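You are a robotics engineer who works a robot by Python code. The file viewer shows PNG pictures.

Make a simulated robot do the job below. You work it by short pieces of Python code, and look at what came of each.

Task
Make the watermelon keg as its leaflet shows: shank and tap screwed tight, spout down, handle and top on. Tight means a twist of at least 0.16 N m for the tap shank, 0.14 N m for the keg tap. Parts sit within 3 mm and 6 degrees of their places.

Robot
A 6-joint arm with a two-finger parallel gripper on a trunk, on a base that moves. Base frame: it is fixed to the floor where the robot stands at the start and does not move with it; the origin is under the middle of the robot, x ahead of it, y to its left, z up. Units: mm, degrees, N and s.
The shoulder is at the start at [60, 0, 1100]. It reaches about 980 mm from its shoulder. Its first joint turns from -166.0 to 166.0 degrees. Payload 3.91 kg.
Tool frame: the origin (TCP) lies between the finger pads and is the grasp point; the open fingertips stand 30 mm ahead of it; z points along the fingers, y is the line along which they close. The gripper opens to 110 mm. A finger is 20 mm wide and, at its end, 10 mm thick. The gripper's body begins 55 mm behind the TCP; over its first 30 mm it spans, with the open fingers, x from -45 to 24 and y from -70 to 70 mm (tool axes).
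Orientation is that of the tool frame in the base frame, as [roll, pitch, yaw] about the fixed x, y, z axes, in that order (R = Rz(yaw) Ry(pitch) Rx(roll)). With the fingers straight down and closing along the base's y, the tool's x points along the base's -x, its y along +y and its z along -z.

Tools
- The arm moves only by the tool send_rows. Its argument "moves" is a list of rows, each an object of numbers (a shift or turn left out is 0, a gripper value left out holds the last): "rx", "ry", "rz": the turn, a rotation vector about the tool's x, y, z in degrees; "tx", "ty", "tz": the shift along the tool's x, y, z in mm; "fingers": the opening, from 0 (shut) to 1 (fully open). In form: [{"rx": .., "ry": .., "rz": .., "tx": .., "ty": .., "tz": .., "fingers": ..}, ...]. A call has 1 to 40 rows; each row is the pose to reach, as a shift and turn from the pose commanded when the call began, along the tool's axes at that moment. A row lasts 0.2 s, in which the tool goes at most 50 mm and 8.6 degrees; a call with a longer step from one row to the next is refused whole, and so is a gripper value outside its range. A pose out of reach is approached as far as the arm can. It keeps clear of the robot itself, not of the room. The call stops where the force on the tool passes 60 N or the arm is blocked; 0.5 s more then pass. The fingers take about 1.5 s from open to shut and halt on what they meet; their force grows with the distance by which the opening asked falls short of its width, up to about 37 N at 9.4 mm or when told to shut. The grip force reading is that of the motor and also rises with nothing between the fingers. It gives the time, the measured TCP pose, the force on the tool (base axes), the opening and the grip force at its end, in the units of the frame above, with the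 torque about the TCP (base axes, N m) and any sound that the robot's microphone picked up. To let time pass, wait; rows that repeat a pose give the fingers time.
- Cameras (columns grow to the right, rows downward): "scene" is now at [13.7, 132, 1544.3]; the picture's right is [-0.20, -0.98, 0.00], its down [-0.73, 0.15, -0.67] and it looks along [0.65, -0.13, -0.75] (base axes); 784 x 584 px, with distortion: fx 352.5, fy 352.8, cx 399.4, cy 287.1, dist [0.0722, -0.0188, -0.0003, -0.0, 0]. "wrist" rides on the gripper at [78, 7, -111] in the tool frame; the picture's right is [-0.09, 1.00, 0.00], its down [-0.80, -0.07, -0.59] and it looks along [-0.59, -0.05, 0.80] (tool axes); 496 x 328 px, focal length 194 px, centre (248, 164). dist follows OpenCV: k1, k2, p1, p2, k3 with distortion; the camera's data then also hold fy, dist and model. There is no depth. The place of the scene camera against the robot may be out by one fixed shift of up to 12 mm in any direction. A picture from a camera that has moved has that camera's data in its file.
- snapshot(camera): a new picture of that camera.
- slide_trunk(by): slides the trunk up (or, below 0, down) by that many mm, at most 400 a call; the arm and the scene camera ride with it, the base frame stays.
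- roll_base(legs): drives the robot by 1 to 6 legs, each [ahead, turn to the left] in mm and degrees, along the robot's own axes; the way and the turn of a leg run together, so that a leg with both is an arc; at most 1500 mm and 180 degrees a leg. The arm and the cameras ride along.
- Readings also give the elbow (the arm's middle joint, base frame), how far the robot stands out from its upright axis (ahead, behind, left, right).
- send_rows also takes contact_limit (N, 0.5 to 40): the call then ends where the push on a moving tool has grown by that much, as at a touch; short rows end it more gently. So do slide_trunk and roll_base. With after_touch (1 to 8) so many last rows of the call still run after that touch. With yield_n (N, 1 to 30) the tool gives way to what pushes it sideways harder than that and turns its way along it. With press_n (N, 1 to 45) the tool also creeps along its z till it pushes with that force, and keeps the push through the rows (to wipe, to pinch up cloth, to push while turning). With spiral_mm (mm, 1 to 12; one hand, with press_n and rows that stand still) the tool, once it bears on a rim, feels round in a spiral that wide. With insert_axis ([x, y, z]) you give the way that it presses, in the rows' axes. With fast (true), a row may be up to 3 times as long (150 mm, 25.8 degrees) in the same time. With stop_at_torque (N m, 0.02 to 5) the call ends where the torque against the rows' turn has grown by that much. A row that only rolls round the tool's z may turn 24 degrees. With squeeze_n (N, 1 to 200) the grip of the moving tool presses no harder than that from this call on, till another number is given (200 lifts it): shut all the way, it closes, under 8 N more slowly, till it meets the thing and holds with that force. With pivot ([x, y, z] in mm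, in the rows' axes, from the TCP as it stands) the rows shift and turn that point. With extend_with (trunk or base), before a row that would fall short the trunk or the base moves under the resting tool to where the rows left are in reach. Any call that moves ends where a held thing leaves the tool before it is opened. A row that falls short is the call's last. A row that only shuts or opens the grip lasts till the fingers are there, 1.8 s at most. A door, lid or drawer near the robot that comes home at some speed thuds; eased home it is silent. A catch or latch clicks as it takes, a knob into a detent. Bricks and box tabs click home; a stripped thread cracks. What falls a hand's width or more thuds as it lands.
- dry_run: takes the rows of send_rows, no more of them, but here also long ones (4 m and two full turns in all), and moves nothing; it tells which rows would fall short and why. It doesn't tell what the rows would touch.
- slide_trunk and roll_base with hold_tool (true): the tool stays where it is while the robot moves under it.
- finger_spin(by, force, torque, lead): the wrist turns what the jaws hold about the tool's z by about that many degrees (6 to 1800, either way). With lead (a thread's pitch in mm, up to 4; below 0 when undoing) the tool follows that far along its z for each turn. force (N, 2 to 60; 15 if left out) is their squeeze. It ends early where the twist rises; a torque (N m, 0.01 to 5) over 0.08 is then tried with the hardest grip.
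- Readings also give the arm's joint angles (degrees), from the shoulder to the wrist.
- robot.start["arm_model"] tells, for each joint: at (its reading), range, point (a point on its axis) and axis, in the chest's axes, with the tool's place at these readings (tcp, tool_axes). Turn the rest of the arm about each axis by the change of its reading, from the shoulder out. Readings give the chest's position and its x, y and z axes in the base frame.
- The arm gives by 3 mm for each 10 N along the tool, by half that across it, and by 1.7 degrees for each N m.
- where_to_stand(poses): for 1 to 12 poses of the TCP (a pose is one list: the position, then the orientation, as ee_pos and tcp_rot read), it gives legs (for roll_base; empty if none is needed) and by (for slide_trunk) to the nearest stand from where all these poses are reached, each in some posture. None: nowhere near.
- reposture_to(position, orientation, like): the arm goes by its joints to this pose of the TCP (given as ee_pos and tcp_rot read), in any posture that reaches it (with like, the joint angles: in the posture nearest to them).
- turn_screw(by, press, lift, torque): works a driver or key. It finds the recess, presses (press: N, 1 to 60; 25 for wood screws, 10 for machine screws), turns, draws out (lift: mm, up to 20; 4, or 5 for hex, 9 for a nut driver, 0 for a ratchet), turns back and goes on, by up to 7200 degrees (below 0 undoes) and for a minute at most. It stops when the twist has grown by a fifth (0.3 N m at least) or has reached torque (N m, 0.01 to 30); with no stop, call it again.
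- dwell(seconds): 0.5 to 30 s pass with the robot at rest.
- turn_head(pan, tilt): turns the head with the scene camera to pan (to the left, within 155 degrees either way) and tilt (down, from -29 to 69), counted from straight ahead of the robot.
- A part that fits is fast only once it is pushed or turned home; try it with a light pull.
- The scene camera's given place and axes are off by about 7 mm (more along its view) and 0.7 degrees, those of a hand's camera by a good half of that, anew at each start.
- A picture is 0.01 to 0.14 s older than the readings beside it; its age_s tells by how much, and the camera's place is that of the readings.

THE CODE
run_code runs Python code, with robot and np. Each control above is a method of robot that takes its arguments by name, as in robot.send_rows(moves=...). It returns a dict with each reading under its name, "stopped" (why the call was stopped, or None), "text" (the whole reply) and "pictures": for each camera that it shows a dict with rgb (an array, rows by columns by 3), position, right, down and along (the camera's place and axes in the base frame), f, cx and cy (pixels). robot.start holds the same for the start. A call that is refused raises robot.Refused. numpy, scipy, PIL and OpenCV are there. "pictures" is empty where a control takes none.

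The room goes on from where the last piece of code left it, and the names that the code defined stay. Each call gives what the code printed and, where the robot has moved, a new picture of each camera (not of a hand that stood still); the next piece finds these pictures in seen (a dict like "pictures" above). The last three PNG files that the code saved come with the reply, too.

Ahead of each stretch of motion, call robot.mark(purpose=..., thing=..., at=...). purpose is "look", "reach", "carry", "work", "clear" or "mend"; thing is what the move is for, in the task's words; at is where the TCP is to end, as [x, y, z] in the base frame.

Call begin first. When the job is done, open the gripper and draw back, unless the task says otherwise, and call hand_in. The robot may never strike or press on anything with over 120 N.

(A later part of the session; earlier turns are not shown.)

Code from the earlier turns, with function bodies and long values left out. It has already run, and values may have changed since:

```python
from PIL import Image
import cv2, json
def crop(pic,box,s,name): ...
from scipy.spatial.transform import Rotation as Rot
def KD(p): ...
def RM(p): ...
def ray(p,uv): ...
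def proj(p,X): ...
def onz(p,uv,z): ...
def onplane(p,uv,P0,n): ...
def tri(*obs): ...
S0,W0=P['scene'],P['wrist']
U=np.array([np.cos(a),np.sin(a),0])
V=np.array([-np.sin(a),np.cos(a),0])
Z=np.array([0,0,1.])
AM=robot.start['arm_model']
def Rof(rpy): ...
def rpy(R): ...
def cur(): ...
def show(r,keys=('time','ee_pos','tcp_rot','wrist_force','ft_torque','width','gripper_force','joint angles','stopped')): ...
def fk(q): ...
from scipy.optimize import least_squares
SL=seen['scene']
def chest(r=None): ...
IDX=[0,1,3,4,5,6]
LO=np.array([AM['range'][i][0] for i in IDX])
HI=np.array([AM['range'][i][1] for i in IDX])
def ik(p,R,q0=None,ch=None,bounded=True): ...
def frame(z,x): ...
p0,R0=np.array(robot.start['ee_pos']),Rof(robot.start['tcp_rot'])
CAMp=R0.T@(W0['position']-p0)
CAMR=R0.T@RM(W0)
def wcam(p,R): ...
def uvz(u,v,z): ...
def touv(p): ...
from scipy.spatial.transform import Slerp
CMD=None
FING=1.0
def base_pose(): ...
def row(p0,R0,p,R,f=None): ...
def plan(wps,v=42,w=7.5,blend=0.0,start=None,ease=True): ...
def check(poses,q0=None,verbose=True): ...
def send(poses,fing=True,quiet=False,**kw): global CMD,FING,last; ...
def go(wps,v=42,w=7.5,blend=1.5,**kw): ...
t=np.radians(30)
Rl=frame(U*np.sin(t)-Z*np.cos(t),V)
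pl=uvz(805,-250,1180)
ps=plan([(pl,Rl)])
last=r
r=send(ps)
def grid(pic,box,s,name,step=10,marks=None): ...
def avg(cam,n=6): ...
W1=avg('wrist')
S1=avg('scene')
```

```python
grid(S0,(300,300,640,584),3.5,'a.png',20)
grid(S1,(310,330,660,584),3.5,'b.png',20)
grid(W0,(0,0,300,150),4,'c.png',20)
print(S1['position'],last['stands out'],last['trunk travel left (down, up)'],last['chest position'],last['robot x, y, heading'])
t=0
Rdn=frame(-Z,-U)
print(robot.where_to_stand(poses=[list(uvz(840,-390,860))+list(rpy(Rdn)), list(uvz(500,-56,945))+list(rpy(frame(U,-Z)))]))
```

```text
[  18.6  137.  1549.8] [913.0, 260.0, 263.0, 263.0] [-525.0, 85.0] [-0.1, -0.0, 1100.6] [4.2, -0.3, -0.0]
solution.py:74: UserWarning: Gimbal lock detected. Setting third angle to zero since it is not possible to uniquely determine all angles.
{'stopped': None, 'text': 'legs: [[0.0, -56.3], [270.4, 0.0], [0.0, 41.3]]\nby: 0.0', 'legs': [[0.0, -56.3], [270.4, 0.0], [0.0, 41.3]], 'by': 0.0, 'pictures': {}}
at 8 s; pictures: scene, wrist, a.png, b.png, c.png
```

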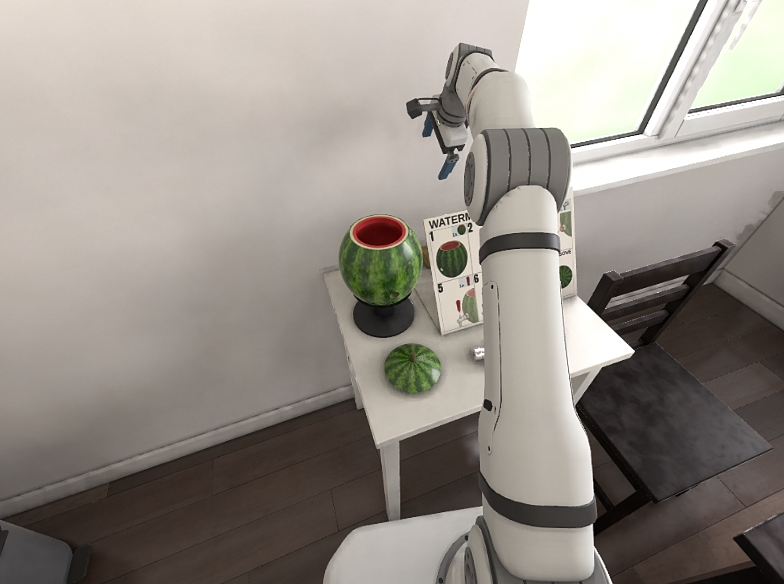

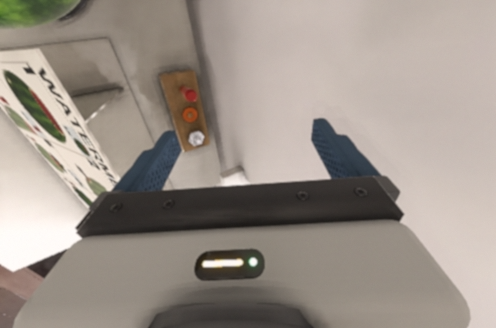

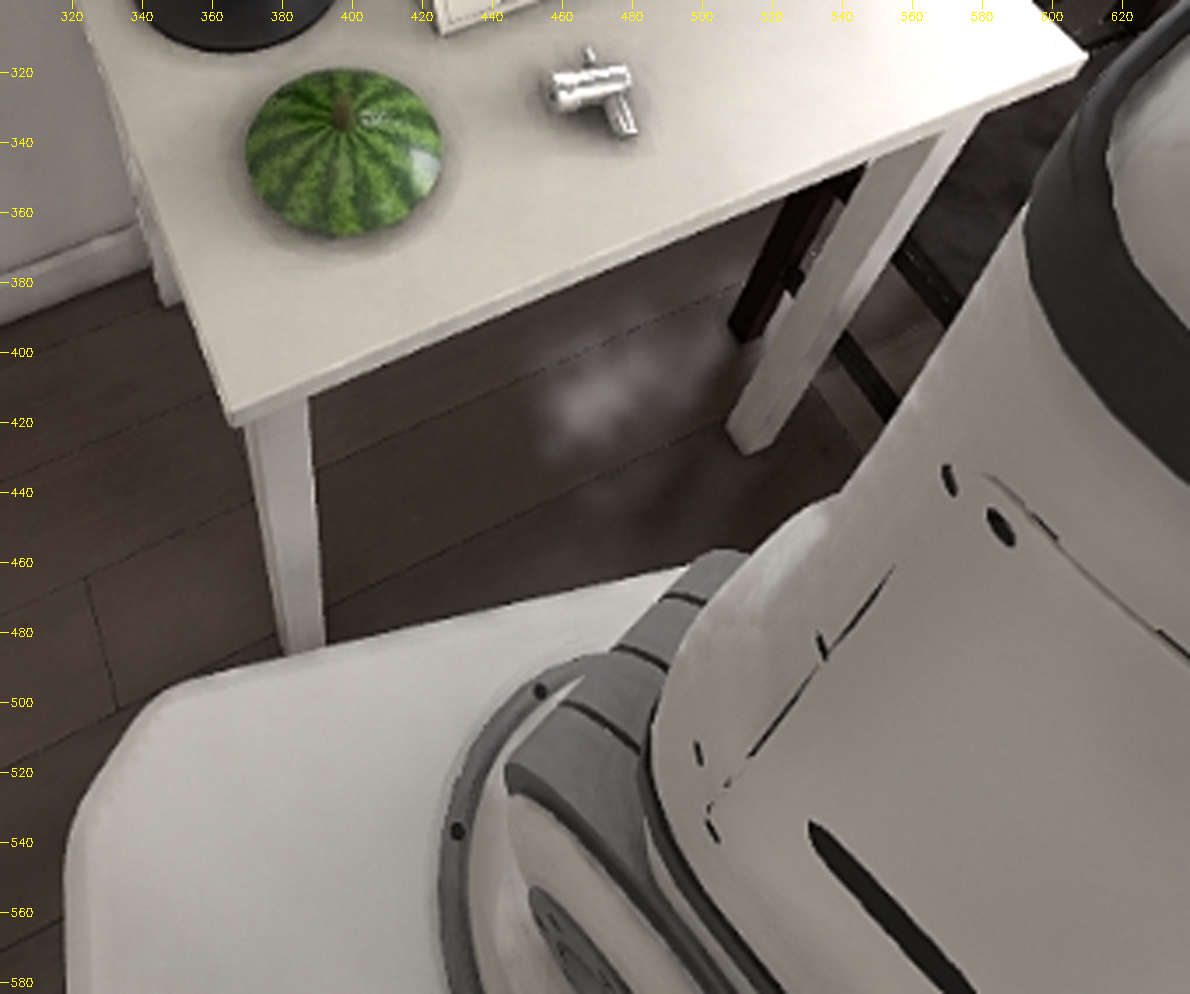

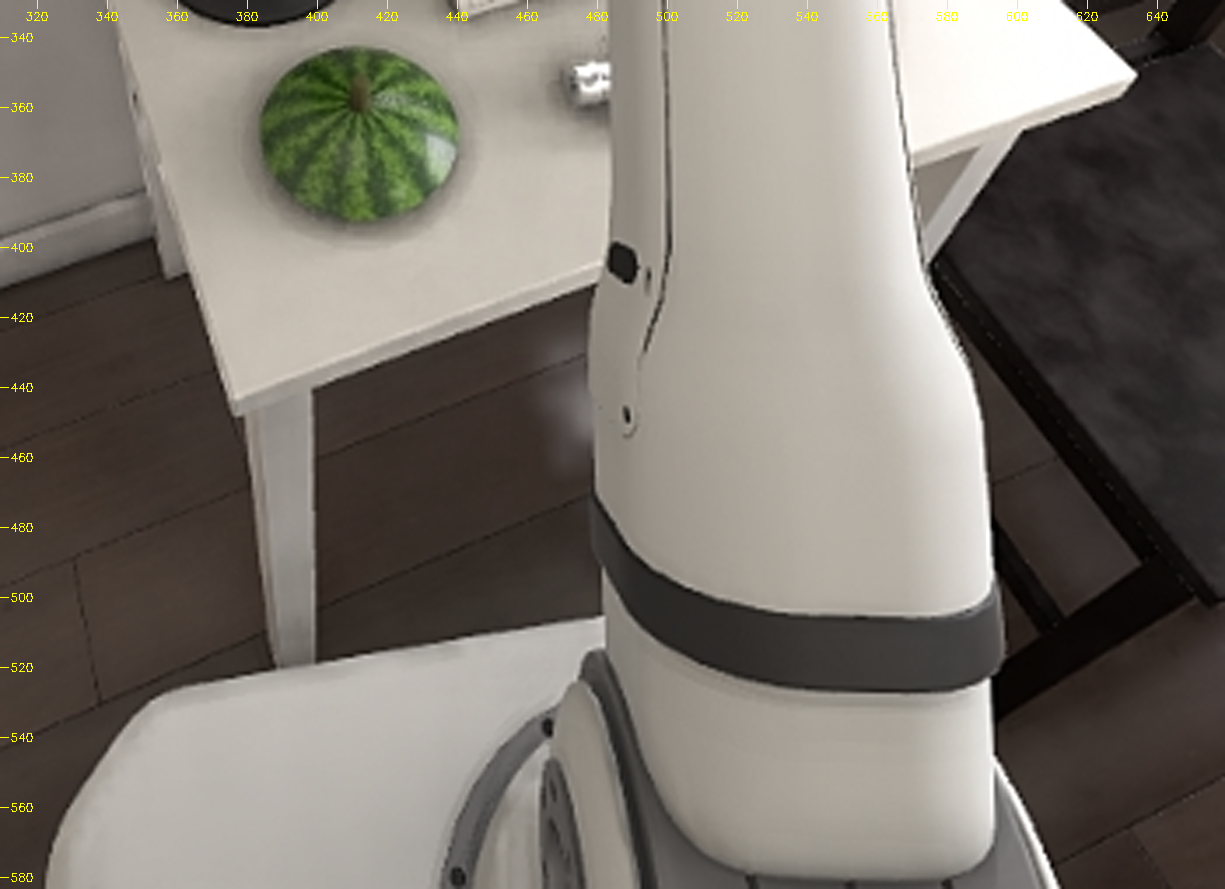

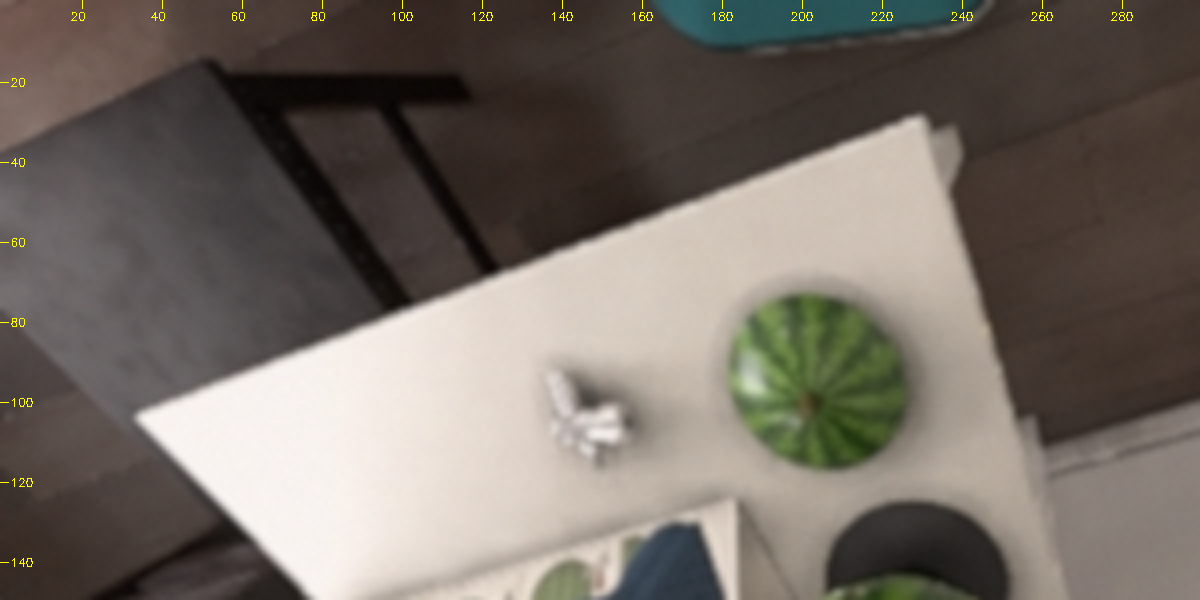

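```python
import warnings; warnings.filterwarnings('ignore')
for z in(150,250,350): print('teal',z,[onz(W0,uv,z) for uv in [(163.5,0),(170,7),(180,11),(205,12),(238,7),(247,0)]])
for z in(767,800,900): print('plate',z,[onz(S0,uv,z) for uv in [(349,495),(490,462),(321,530),(318,583)]],[onz(S1,uv,z) for uv in [(356,527),(480,506),(328,562),(600,556),(611,583)]])
print('Rleg floor',[touv(onz(S0,uv,0)) for uv in [(507,422),(512,429),(519.5,426)]])
print('Lleg floor (wrist)',[touv(onz(W0,uv,0)) for uv in [(232,32),(238.5,31),(240,39)]])
print('back Lleg floor',[touv(onz(S0,uv,0)) for uv in [(346,387)]],touv(onz(S1,(357,409),0)))
for u in (365,380,395):
    print(u,'Lleg',[touv(onplane(S0,uv,U*u,U)) for uv in [(372,420),(388,413),(381,486),(392,484)]],'Rleg',[touv(onplane(S0,uv,U*u,U)) for uv in [(568,337),(579,333),(512,429)]])
print('corners',[touv(onz(S0,uv,780)) for uv in [(365,417.5),(610,315.5),(305,254)]],[touv(onz(S1,uv,780)) for uv in [(376,444),(634,350.5),(323.5,273)]])
print('chair',[touv(onz(S1,uv,450)) for uv in [(656,502),(578,404),(771,455)]],touv(onz(W0,(116,24),0)),touv(onz(S0,(512,397),0)))
print('dark thing',[touv(onz(S1,uv,z)) for uv in [(733,538),(783,510)] for z in (450,750)])
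print('wall',[touv(onz(S1,uv,0)) for uv in [(0,519),(353,398)]],[touv(onz(W1,uv,780)) for uv in [(186,0),(199,70),(222,165)]])
print('leaf',tri((S1,(423,219)),(W1,(39,48))),touv(tri((S1,(423,219)),(W1,(39,48)))[0]))
print('leafbase',touv(onz(W1,(107,37),780)),touv(onz(W1,(172,186),780)),touv(onz(W1,(122,88),780)))
print('block',touv(tri((S1,(429,268)),(W1,(159,72)))[0]))
```

```text
teal 150 [array([ 196.1, -231.3,  150. ]), array([ 225.3, -208. ,  150. ]), array([ 245.1, -162.4,  150. ]), array([260.2, -36.6, 150. ]), array([255.2, 133.3, 150. ]), array([232.3, 180.9, 150. ])]
teal 250 [array([ 205.6, -198.5,  250. ]), array([ 232.4, -177. ,  250. ]), array([ 250.7, -135.1,  250. ]), array([264.5, -19.3, 250. ]), array([259.9, 137. , 250. ]), array([238.8, 180.8, 250. ])]
teal 350 [array([ 215.1, -165.7,  350. ]), array([ 239.6, -146.1,  350. ]), array([ 256.3, -107.8,  350. ]), array([268.9,  -2.1, 350. ]), array([264.7, 140.8, 350. ]), array([245.4, 180.8, 350. ])]
plate 767 [array([191.5, 194.5, 767. ]), array([193.6, -90.7, 767. ]), array([148.2, 248.7, 767. ]), array([ 78.2, 256.2, 767. ])] [array([188.8, 193.8, 767. ]), array([189.7, -42.1, 767. ]), array([146.4, 243.9, 767. ]), array([  93.5, -225.2,  767. ]), array([  58.6, -223.6,  767. ])]
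plate 800 [array([184. , 191.9, 800. ]), array([186. , -81.2, 800. ]), array([142.5, 243.8, 800. ]), array([ 75.5, 250.9, 800. ])] [array([181.6, 191.4, 800. ]), array([182.5, -34.5, 800. ]), array([141. , 239.4, 800. ]), array([  90.4, -210. ,  800. ]), array([  56.9, -208.4,  800. ])]
plate 900 [array([161.1, 183.8, 900. ]), array([162.8, -52.6, 900. ]), array([125.2, 228.8, 900. ]), array([ 67.2, 234.9, 900. ])] [array([159.9, 184.2, 900. ]), array([160.6, -11.7, 900. ]), array([124.7, 225.7, 900. ]), array([  80.8, -163.7,  900. ]), array([  51.8, -162.3,  900. ])]
Rleg floor [array([ 402.2, -538.5,    0. ]), array([ 369.6, -540.5,    0. ]), array([ 367.7, -577.5,    0. ])]
Lleg floor (wrist) [array([369.1,   0.1,   0. ]), array([375.9,  39. ,   0. ]), array([416.8,  34.7,   0. ])]
back Lleg floor [array([832.2,  53.7,  -0. ])] [829.4  50.8   0. ]
365 Lleg [array([365. ,  55.8, 710. ]), array([365. ,  15.1, 710.5]), array([365. ,  56.9, 116.8]), array([365. ,  15.2,  71.4])] Rleg [array([ 365. , -521.7,  715.4]), array([ 365. , -560.8,  712.3]), array([ 365. , -531.2,   21.5])]
380 Lleg [array([380. ,  52.5, 671.4]), array([380. ,   9.9, 671.9]), array([380. ,  53.7,  50.7]), array([380. ,  10. ,   3.2])] Rleg [array([ 380. , -551.7,  677. ]), array([ 380. , -592.7,  673.8]), array([ 380. , -561.7,  -49.1])]
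395 Lleg [array([395. ,  49.3, 632.7]), array([395. ,   4.8, 633.2]), array([395. ,  50.5, -15.5]), array([395. ,   4.9, -65.1])] Rleg [array([ 395. , -581.7,  638.6]), array([ 395. , -624.5,  635.2]), array([ 395. , -592.2, -119.6])]
corners [array([349. ,  73.7, 780. ]), array([ 351.1, -618.1,  780. ]), array([913.3,  71.5, 780. ])] [array([347.2,  72.9, 780. ]), array([ 350.1, -620.2,  780. ]), array([915.9,  71.3, 780. ])]
chair [array([  86.1, -613. ,  450. ]), array([ 376. , -610.7,  450. ]), array([   73.6, -1017.8,   450. ])] [ 130.8 -638.2    0. ] [ 486.9 -625.9    0. ]
dark thing [array([ -33.7, -725.5,  450. ]), array([ -11.6, -492.2,  750. ]), array([ -31.7, -904.5,  450. ]), array([ -10.2, -622.3,  750. ])]
wall [array([ 889.1, 1356.2,    0. ]), array([888.1,  54.5,   0. ])] [array([ 904.7, -125.2,  780. ]), array([ 900.4, -253.8,  780. ]), array([ 908.6, -541.5,  780. ])]
leaf (array([ 725.4,  -19.9, 1062.7]), [1.1, 1.1]) [ 704.8 -172.8 1062.7]
leafbase [ 742.1 -171.3  780. ] [ 743.5 -546.5  780. ] [ 729.5 -260.   780. ]
block [ 807.7 -244.9  795.2]
at 8 s; pictures: none, as the robot has not moved
```

```python
robot.mark(purpose='look',thing='floor beside the table',at=last['ee_pos'])
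r=robot.turn_head(pan=-75,tilt=55); last=r; show(r)
```

```text
{'time': 9.4, 'ee_pos': [840.6, -74.9, 1180.9], 'tcp_rot': [149.9, -0.1, 102.3], 'wrist_force': [0.0, 0.2, -0.1], 'ft_torque': [-0.02, 0.01, -0.02], 'width': 110.0, 'gripper_force': 0.1, 'joint angles': [8.1, 46.3, 0.0, 48.1, 12.1, 57.8, 65.6], 'stopped': None}
at 9 s; pictures: scene, wrist
```

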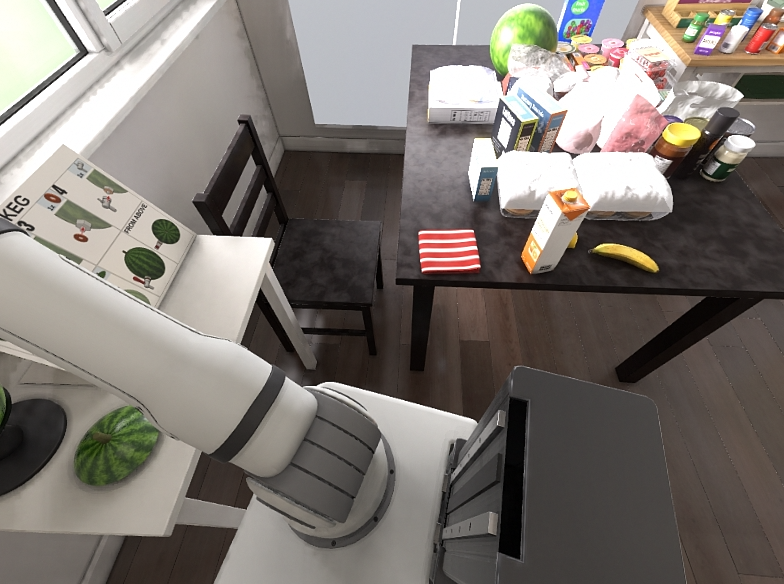

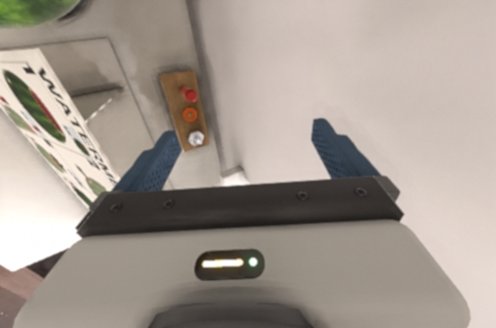

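```python
S2=seen['scene'];print(S2['position'])
print('leg floor',[touv(onz(S2,uv,0)) for uv in [(410.5,370),(424,371)]],'leg2',touv(onz(S2,(617,381),0)),touv(onz(S2,(634,382),0)))
for z in (720,750,780): print(z,[touv(onz(S2,uv,z)) for uv in [(396,279),(783,292),(413,45),(273,238)]],touv(onz(S1,(733,538),z)))
print('chair leg',touv(onz(S2,(373,354),0)),'table Rleg',[touv(onz(S2,uv,0)) for uv in [(306,370),(316,366)]])
print('plate',[onz(S2,uv,767) for uv in [(322,383),(345,383),(477,420),(246,515)]])
print('mast',[onz(S2,uv,z) for uv in [(515,367),(658,398)] for z in (1000,1100,1200)])
grid(S2,(240,200,520,430),4,'a.png',20)
```

```text
[ -54.3   69.1 1534.1]
leg floor [array([ -57.5, -539.6,    0. ]), array([-118.9, -538.1,    0. ])] leg2 [-961.1 -544.3    0. ] [-1031.3  -544.7     0. ]
720 [array([   1.9, -519.8,  720. ]), array([-1025. ,  -528.2,   720. ]), array([   -0.9, -2018.1,   720. ]), array([ 390.7, -656.9,  720. ])] [ -13.8 -515.5  720. ]
750 [array([   0.5, -497.7,  750. ]), array([-988.7, -505.8,  750. ]), array([   -2.3, -1940.8,   750. ]), array([ 374.8, -629.7,  750. ])] [ -11.6 -492.2  750. ]
780 [array([  -1. , -475.6,  780. ]), array([-952.3, -483.4,  780. ]), array([   -3.7, -1863.5,   780. ]), array([ 359. , -602.6,  780. ])] [  -9.4 -468.8  780. ]
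chair leg [ 120.3 -608.6    0. ] table Rleg [array([ 415.7, -517. ,    0. ]), array([ 374.4, -537.8,    0. ])]
plate [array([ 184.1, -155.4,  767. ]), array([ 134.9, -168.4,  767. ]), array([-158., -167.,  767.]), array([220.9, 100.7, 767. ])]
mast [array([-173.4, -191.7, 1000. ]), array([-151.1, -142.9, 1100. ]), array([-128.8,  -94.1, 1200. ]), array([-376.3, -199.9, 1000. ]), array([-316. , -149.6, 1100. ]), array([-255.7,  -99.2, 1200. ])]
at 9 s; pictures: a.png
```

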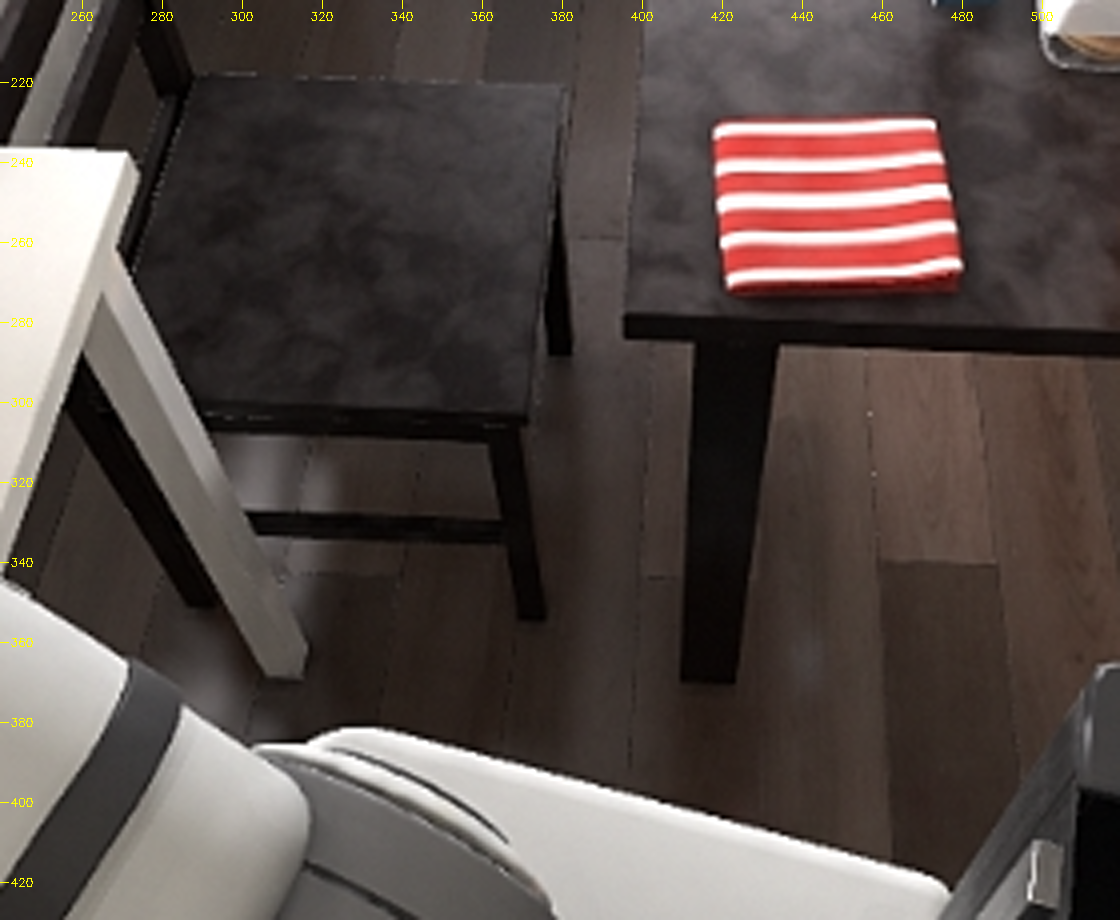

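```python
def stand(u,v,h,z):
    return uvz(u,v,z),Rot.from_euler('z',12.2+h,degrees=True).as_matrix()
def links(q,ch=None):
    c,C=ch or chest();t,R,pts=fk(q)
    return [c+C@p for p in pts]
def segd(a,b,c,d):
    s=np.linspace(0,1,60)[:,None];A=a+(b-a)*s;B=c+(d-c)*s
    return np.linalg.norm(A[:,None]-B[None],axis=2).min()
LT=(uvz(705,-172,1063),uvz(705,-610,1063))
def rollR(ax,ang):  # ang 0 = camera on top, + = clockwise seen from behind
    return frame(ax,Z)@Rot.from_euler('z',ang,degrees=True).as_matrix()
for h in(-25,0):
  for zt in (1185,1100):
    ch=stand(105,-205,h,zt);print('--',h,zt)
    for nm,p in(('shank',uvz(840,-390,865)),('handle',uvz(840,-280,900)),('above',uvz(840,-390,1110))):
        q,e=ik(p,Rdn,[0,40,0,60,0,70,0],ch);L=links(q,ch);print(nm,q,e,round(segd(L[4],L[5],*LT)))
    for u in (480,560):
      for ang in(0,-90,90):
        q,e=ik(uvz(u,-56,945),rollR(U,ang),[-60,20,0,130,60,-70,0],ch);L=links(q,ch);print('melon',u,ang,q,e,'elbow',touv(L[3]))
grid(S2,(0,370,200,500),6,'a.png',10)
```

```text
-- -25 1185
shank [-11.8  71.2   0.   58.6   0.   50.2 -13.2] 0.0 93
handle [-20.8  65.1   0.   66.    0.   49.   -4.2] 0.0 120
above [-11.8  51.8   0.   57.7   0.   70.5 -13.2] 0.0 283
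melon 480 0 [-82.5  55.    0.  136.9  64.7 -87.6 172. ] 141.0 elbow [ 346.8   64.4 1383.6]
melon 480 -90 [ -81.4   72.7    0.   142.8   61.6 -108.7  120.7] 0.0 elbow [ 376.6   97.2 1268.3]
melon 480 90 [ -81.5   72.7    0.   142.8   61.6 -108.7  -59.3] 0.0 elbow [ 376.6   97.2 1268.3]
melon 560 0 [ -49.3   67.9    0.   138.    14.5 -115.   172. ] 105.3 elbow [ 510.   -72.  1300.9]
melon 560 -90 [ -66.7   68.7    0.   136.7   44.6 -108.6  107.5] 0.0 elbow [ 447.7   26.7 1295.6]
melon 560 90 [ -66.7   68.7    0.   136.7   44.6 -108.6  -72.5] 0.0 elbow [ 447.7   26.7 1295.6]
-- -25 1100
shank [-11.8  62.9   0.   61.7   0.   55.4 -13.2] 0.0 84
handle [-20.8  57.3   0.   67.5   0.   55.3  -4.2] 0.0 112
above [-11.8  49.2   0.   49.3   0.   81.5 -13.2] 0.0 270
melon 480 0 [-83.2  38.4   0.  147.   63.9 -85.1 172. ] 108.0 elbow [ 305.9    5.8 1390.3]
melon 480 -90 [ -82.5   59.     0.   147.    62.9 -104.5  113. ] 27.2 elbow [ 354.1   75.2 1273.7]
melon 480 90 [ -82.5   59.     0.   147.    62.9 -104.5  -67. ] 27.2 elbow [ 354.1   75.2 1273.7]
melon 560 0 [-67.   43.6   0.  142.2  44.3 -89.6 172. ] 82.6 elbow [ 384.7  -27.3 1363.6]
melon 560 -90 [ -66.7   53.5    0.   145.1   43.2 -103.7  102.6] 0.0 elbow [ 416.1   -1.5 1307.8]
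melon 560 90 [ -66.7   53.5    0.   145.1   43.2 -103.7  -77.4] 0.0 elbow [ 416.1   -1.5 1307.8]
-- 0 1185
shank [ 15.3  71.4   0.   58.3   0.   50.3 -15.3] 0.0 93
handle [ 6.3 64.6  0.  67.   0.  48.4 -6.3] 0.0 121
above [ 15.3  52.    0.   57.4   0.   70.7 -15.3] 0.0 283
melon 480 0 [-53.   53.7   0.  140.8  59.1 -88.8 172. ] 153.0 elbow [ 372.5   70.4 1391.2]
melon 480 -90 [ -53.6   75.1    0.   145.3   60.7 -112.6  124.4] 0.0 elbow [ 400.3  113.8 1251.2]
melon 480 90 [ -53.6   75.1    0.   145.3   60.7 -112.6  -55.6] 0.0 elbow [ 400.3  113.8 1251.2]
melon 560 0 [ -19.3   67.1    0.   140.9    9.4 -115.   172. ] 99.9 elbow [ 526.5  -78.5 1306.3]
melon 560 -90 [ -38.1   70.     0.   139.2   41.9 -112.5  109. ] 0.0 elbow [ 470.9   34.9 1286.5]
melon 560 90 [ -38.1   70.     0.   139.2   41.9 -112.5  -71. ] 0.0 elbow [ 470.8   34.9 1286.5]
-- 0 1100
shank [ 15.3  63.    0.   61.5   0.   55.5 -15.3] 0.0 84
handle [ 6.3 56.8  0.  68.5  0.  54.7 -6.3] 0.0 113
above [ 15.3  49.4   0.   49.    0.   81.6 -15.3] 0.0 270
melon 480 0 [-56.5  39.    0.  147.   64.1 -85.4 172. ] 120.6 elbow [ 320.1   29.5 1387.1]
melon 480 -90 [ -55.3   62.7    0.   147.    63.4 -107.9  116.4] 43.1 elbow [ 377.   101.6 1249.9]
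melon 480 90 [ -55.3   62.7    0.   147.    63.4 -107.9  -63.6] 43.1 elbow [ 377.   101.6 1250. ]
melon 560 0 [-35.9  43.5   0.  146.   36.3 -93.1 172. ] 89.8 elbow [ 410.3  -27.4 1364.1]
melon 560 -90 [ -38.3   55.     0.   147.    40.8 -107.3  104.1] 4.9 elbow [ 439.    11.4 1298.8]
melon 560 90 [ -38.3   55.     0.   147.    40.8 -107.3  -75.9] 4.8 elbow [ 439.    11.5 1298.8]
at 9 s; pictures: a.png
```

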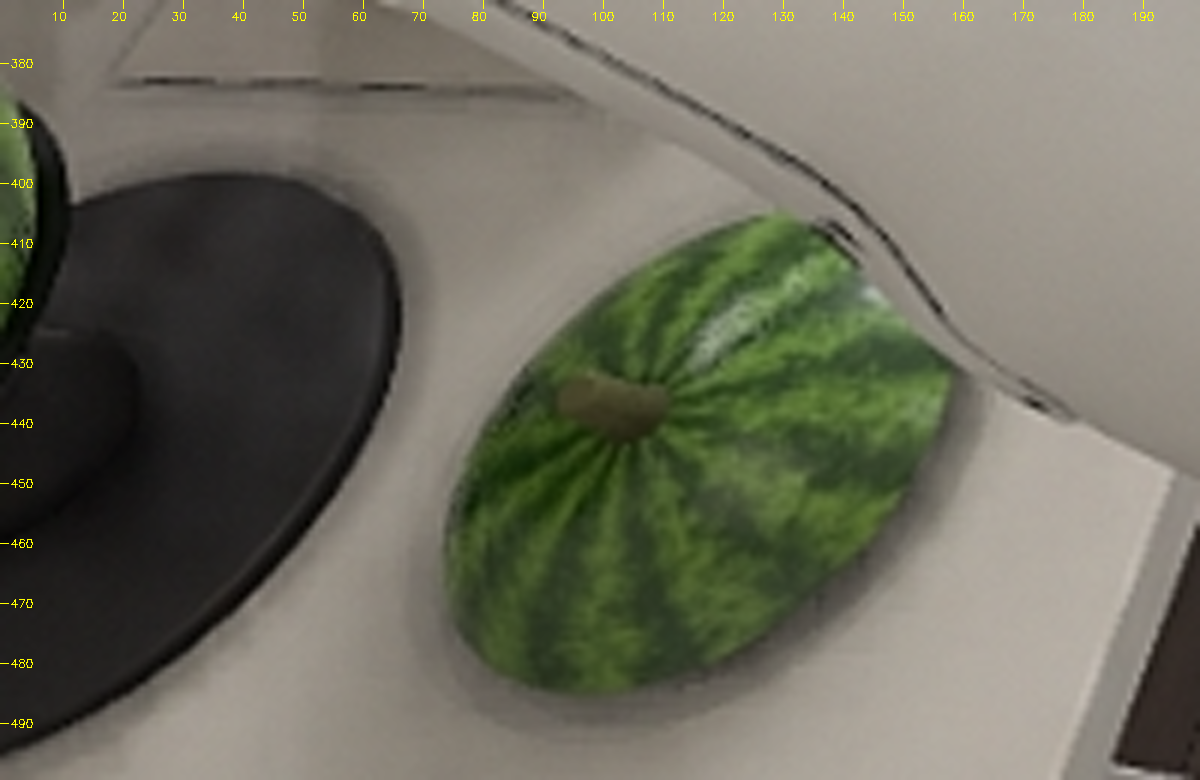

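```python
def simlegs(legs,u=4.,v=-1.2,h=-12.2):
    out=[(u,v,h)]
    for d,t in legs:
        for i in range(30):
            hh=np.radians(h+t/60);u+=d/30*np.cos(hh);v+=d/30*np.sin(hh);h+=t/30;out.append((u,v,h))
    return np.array(out)
def basedist(s,pt,rc=100):
    u,v,h=s;h=np.radians(h);d=np.array(pt)-[u,v]
    l=np.abs([d[0]*np.cos(h)+d[1]*np.sin(h),-d[0]*np.sin(h)+d[1]*np.cos(h)])-(263-rc)
    return np.linalg.norm(np.maximum(l,0))+min(l.max(),0)-rc
legs=[[0,-70],[122,0],[124,82.2]]
tr=simlegs(legs);print(tr[-1])
for nm,pt in dict(Lleg=(367,10),Lleg2=(367,55),Rleg=(370,-520),din=(-57,-538),dintop=(0,-495),chair=(86,-608)).items():
    print(nm,round(min(basedist(s,pt) for s in tr)),round(basedist(tr[-1],pt)))
q=last['joint angles'];p,R=cur()
for s in tr[::15]:
    q,e=ik(p,R,q,stand(s[0],s[1],s[2],1180));print(s,q,e)
```

```text
[ 106.2 -196.8    0. ]
Lleg 7 7
Lleg2 32 32
Rleg 89 89
din 60 78
dintop 1 35
chair 100 148
[  4.   -1.2 -12.2] [ 8.1 46.8  0.  59.6 14.2 46.  62.2] 0.0
[  4.   -1.2 -47.2] [-29.8  48.1   0.   57.2  12.1  46.5  66.4] 0.0
[  4.   -1.2 -82.2] [-66.8  54.    0.   45.9  10.   51.4  70.2] 0.0
[ 12.3 -61.6 -82.2] [-71.4  49.1   0.   55.2   7.7  46.3  75.3] 0.0
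[  20.6 -122.1  -82.2] [-76.3  45.9   0.   61.4   4.6  42.9  81.5] 0.0
[  49.4 -175.5  -41.1] [-37.7  35.    0.   81.    3.3  34.   84.2] 0.0
[ 106.2 -196.8    0. ] [ 5.8 25.6  0.  96.8  6.5 27.8 79.1] 0.0
at 9 s; pictures: none, as the robot has not moved
```

```python
legs=[[0,-73],[143,0],[122,85.2]]
tr=simlegs(legs);print(tr[-1])
for nm,pt in dict(Lleg=(367,10),din=(-57,-538),din2=(-119,-538),chair=(86,-608)).items():
    print(nm,round(min(basedist(s,pt) for s in tr)),round(basedist(tr[-1],pt)))
robot.mark(purpose='reach',thing='tap shank',at=last['ee_pos'])
r=robot.turn_head(pan=-10,tilt=50);last=r
r=robot.slide_trunk(by=80,hold_tool=True);last=r;show(r)
r=robot.roll_base(legs=legs,hold_tool=True);last=r;print(r['text']);CMD=None
```

```text
[  97.7 -218.9    0. ]
Lleg 25 25
din 36 56
din2 62 65
chair 77 126
{'time': 13.1, 'ee_pos': [840.2, -73.7, 1179.3], 'tcp_rot': [149.9, -0.1, 102.3], 'wrist_force': [0.9, -0.1, -0.1], 'ft_torque': [0.0, -0.01, -0.02], 'width': 110.0, 'gripper_force': 0.1, 'joint angles': [8.1, 47.5, 0.0, 58.3, 14.1, 46.7, 62.4], 'stopped': None}
time: 39.3
ee_pos: [840.4, -77.6, 1180.6]
tcp_rot: [150.2, -0.1, 102.3]
wrist_force: [0.3, 0.0, 0.3]
ft_torque: [-0.01, 0.0, 0.01]
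width: 110.0
gripper_force: 0.1
joint angles: [3.1, 27.0, 0.0, 94.4, 4.0, 28.8, 83.4]
elbow: [406.0, -148.6, 1517.5]
trunk travel left (down, up): [-604.0, 6.0]
robot x, y, heading: [141.1, -193.1, 11.7]
stands out: [784.0, 260.0, 263.0, 263.0]
chest position: [136.8, -194.1, 1179.7]
chest axes: [[0.9792, 0.2029, -0.0004], [-0.2029, 0.9792, 0.0], [0.0004, 0.0, 1.0]]
head pan, tilt: [-10.0, 49.9]
at 39 s; pictures: scene, wrist
```

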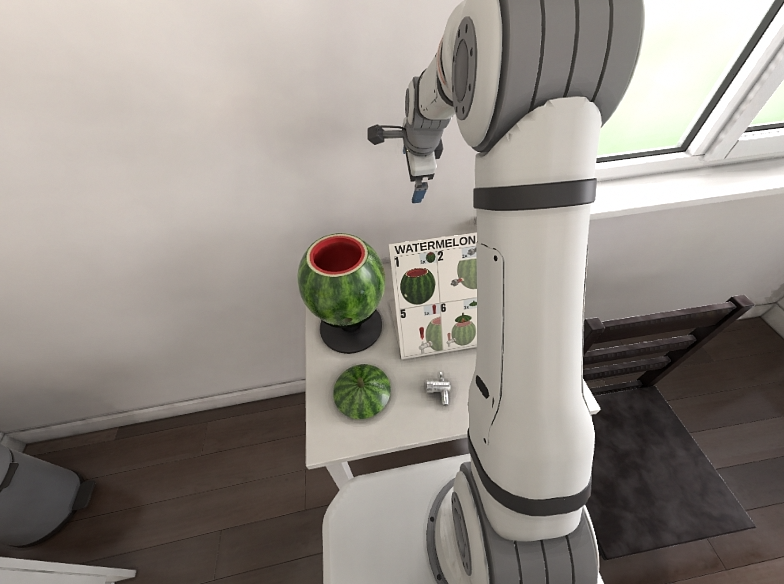

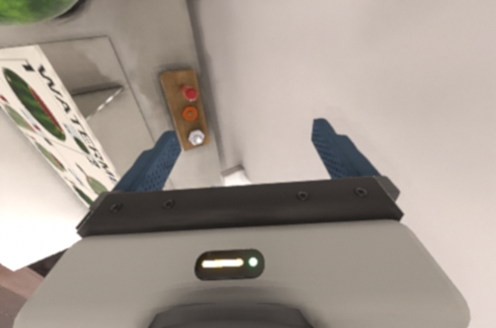

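```python
S3=avg('scene');W3=avg('wrist');ST3=last
p,R=cur()
tp=[p+R@np.array(x) for x in [(0,0,0),(0,55,30),(0,-55,30),(78,7,-111),(120,0,-111),(0,0,-205),(-45,0,-70),(24,0,-70)]]
grid(S3,(350,50,480,220),6,'a.png',marks=proj(S3,tp))
grid(S3,(410,360,470,420),16,'b.png',5)
grid(S3,(290,225,410,430),5,'c.png')
print(touv(S3['position']))
```

```text
[ 106.9  -84.1 1621.2]
at 39 s; pictures: a.png, b.png, c.png
```

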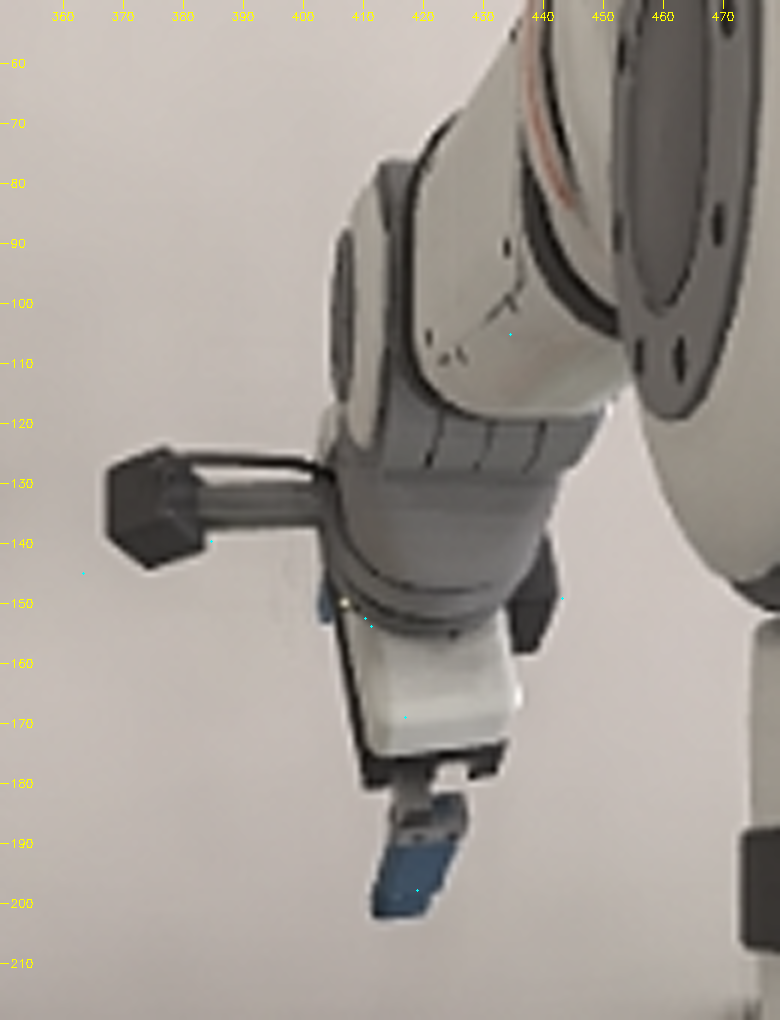

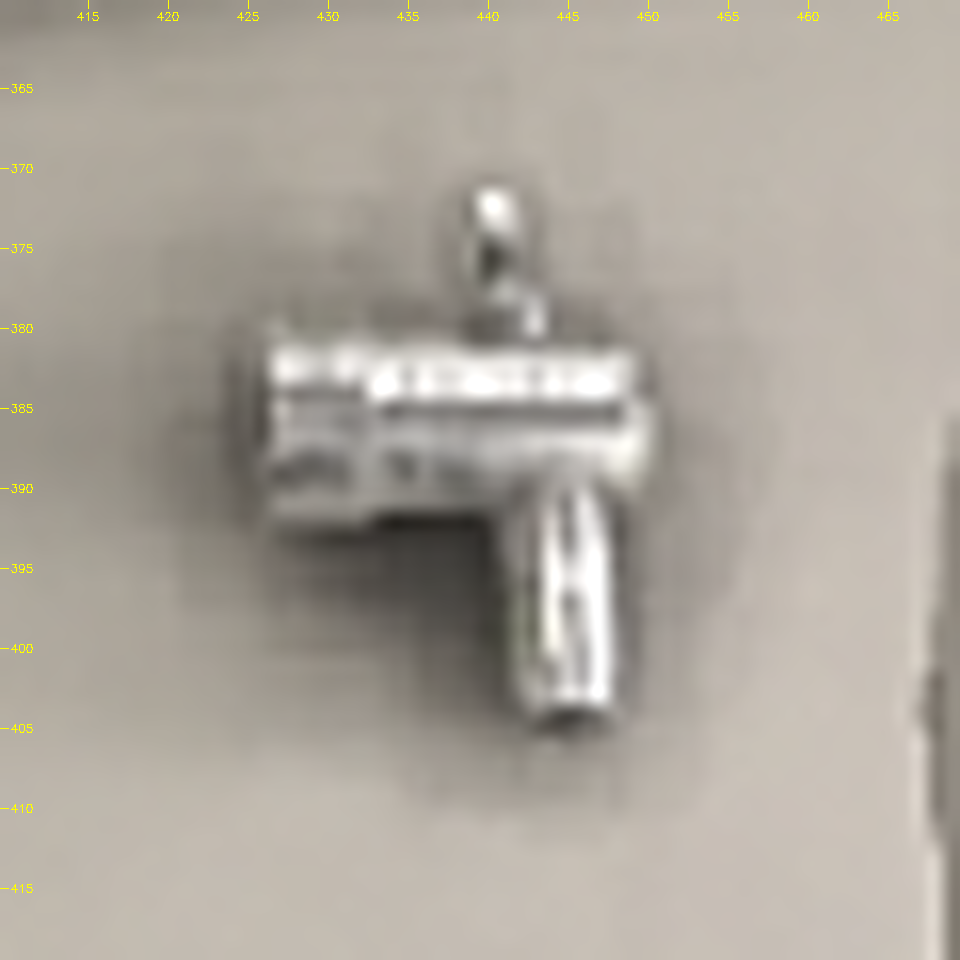

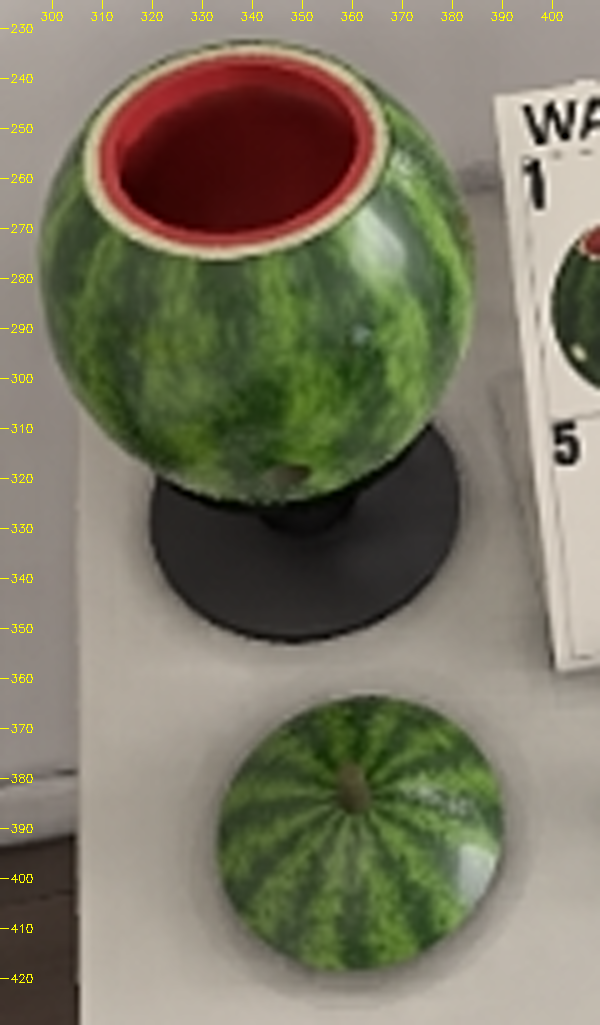

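```python
pa=uvz(828,-388,1035)
ps=plan([(uvz(815,-330,1130),Slerp([0,1],Rot.from_matrix([cur()[1],Rdn]))(0.7).as_matrix(),0.7),(pa,Rdn,0.55)],blend=1.5);o=check(ps)
print(min(segd(*links(np.insert(q[:6],2,0))[4:6],*LT) for q in o))
robot.mark(purpose='reach',thing='tap shank',at=pa.tolist())
r=send(ps)
W4=avg('wrist');S4=avg('scene');ST4=last
grid(W4,(170,0,400,150),5,'a.png')
```

```text
n 14 qmin [  3.9  27.7  62.1   0.   30.3 -14.    0. ] qmax [13.5 55.3 93.4 12.7 62.6 77.3  0. ] end [ 13.5  55.3  62.1   0.   62.6 -14.    0. ] maxstep [ 1.4  3.6  3.   3.3  3.5 11. ]
214.10365113051677
{'time': 43.2, 'ee_pos': [892.4, -204.0, 1035.0], 'tcp_rot': [-179.9, 0.2, -168.2], 'wrist_force': [0.1, 0.4, 0.6], 'ft_torque': [0.02, 0.0, -0.02], 'width': 60.1, 'gripper_force': 0.0, 'joint angles': [13.6, 55.1, 0.0, 62.4, -0.1, 62.4, -13.8], 'stopped': None}
at 43 s; pictures: scene, wrist, a.png
```

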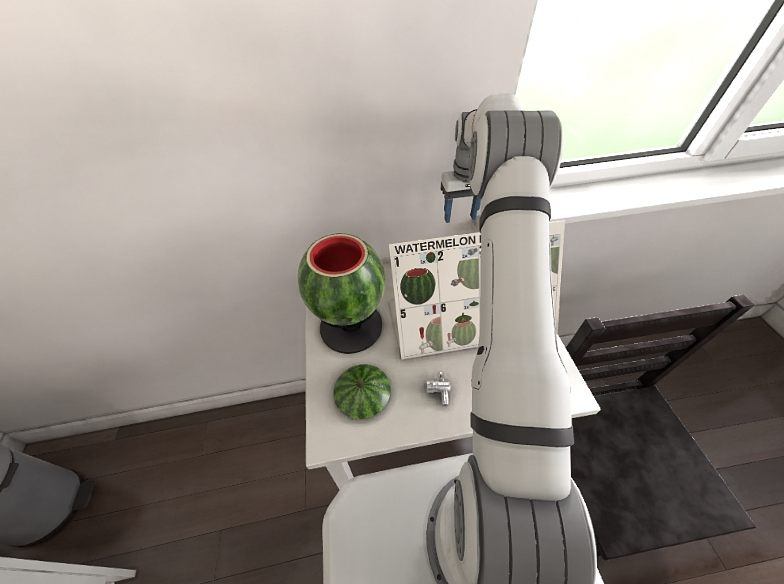

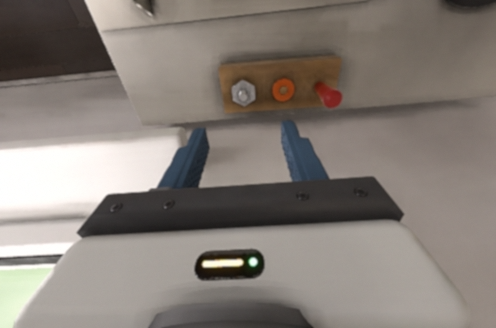

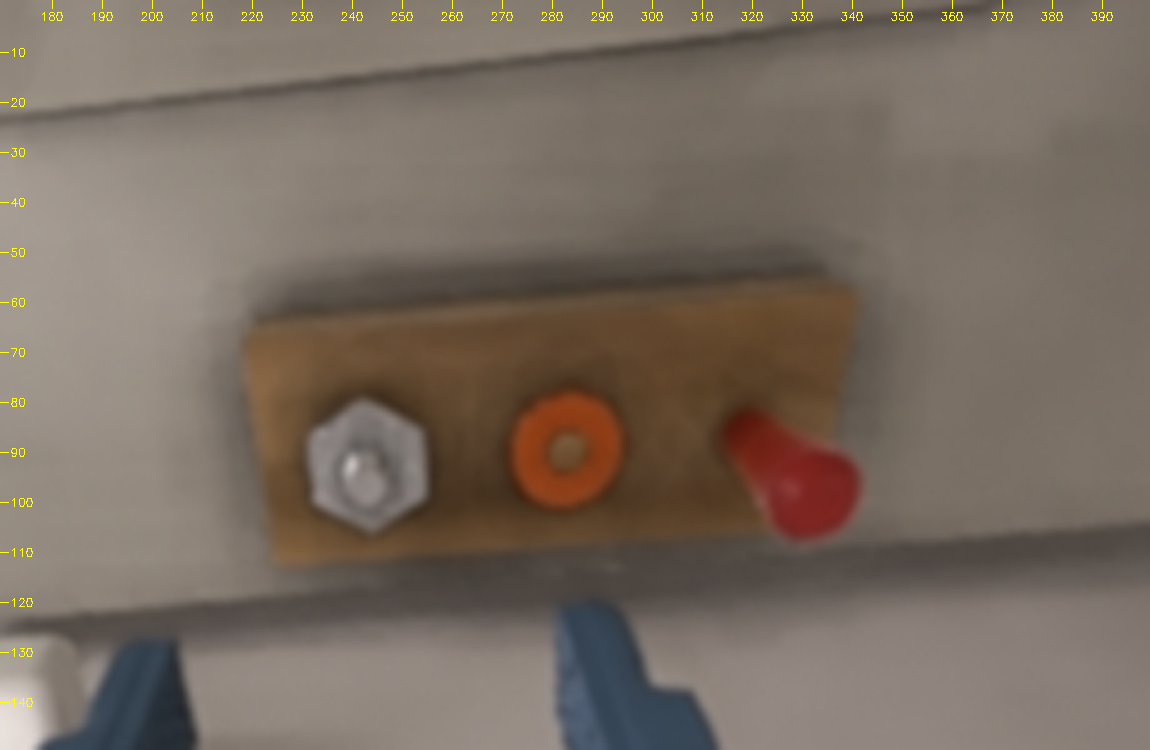

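```python
def fingerpts(p,R,w):
    return [p+R@np.array([x,s*(w/2+t),30]) for s in(-1,1) for x in(-10,10) for t in(0,10)]
p,R=cur()
m=proj(W4,fingerpts(p,R,60.1));print(m)
grid(W4,(170,105,330,195),8,'a.png',marks=m)
p_,R_=np.array(ST3['ee_pos']),Rof(ST3['tcp_rot'])
m=proj(W3,fingerpts(p_,R_,110));print(m)
grid(W3,(140,55,350,175),6,'b.png',marks=m)
print(R.T@(W4['position']-p),np.round(R.T@RM(W4),4).tolist())
for nm,a_,b_ in [('c1',(160,75),(341,57)),('c2',(183,151.5),(219,66)),('c3',(209,143.5),(224,113)),('hex',(196,138.3),(243.3,92.7)),('nip',(198,141),(242.5,96.5)),('washer',(189.7,114.3),(283,89.5)),('handle',(191,95.3),(332,98.5))]:
    X,e=tri((W1,a_),(W4,b_));print(nm,touv(X),e)
```

```text
[[215.8 151.6]
 [204.6 152.5]
 [211.3 131. ]
 [199.2 131.9]
 [285.  146.6]
 [296.8 145.7]
 [285.7 125.1]
 [298.4 124.1]]
[[186.8 155.4]
 [175.5 156.2]
 [179.9 135. ]
 [167.9 136. ]
 [314.7 145.6]
 [326.8 144.6]
 [317.6 123.6]
 [330.7 122.5]]
[  78.9    6.  -112.8] [[-0.0861, -0.8024, -0.5905], [0.9963, -0.0689, -0.0515], [0.0007, -0.5928, 0.8054]]
c1 [ 807.8 -244.3  811.1] [0.2, 0.2]
c2 [ 803.1 -433.2  807.4] [0.5, 0.5]
c3 [ 878.9 -437.5  806.2] [2.8, 2.8]
hex [ 841.7 -398.   828.1] [0.7, 0.7]
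nip [ 842.2 -398.9  844.2] [1.2, 1.2]
washer [ 842.7 -334.4  827.9] [0.8, 0.8]
handle [ 843.5 -277.7  886.7] [0.5, 0.5]
at 43 s; pictures: a.png, b.png
```

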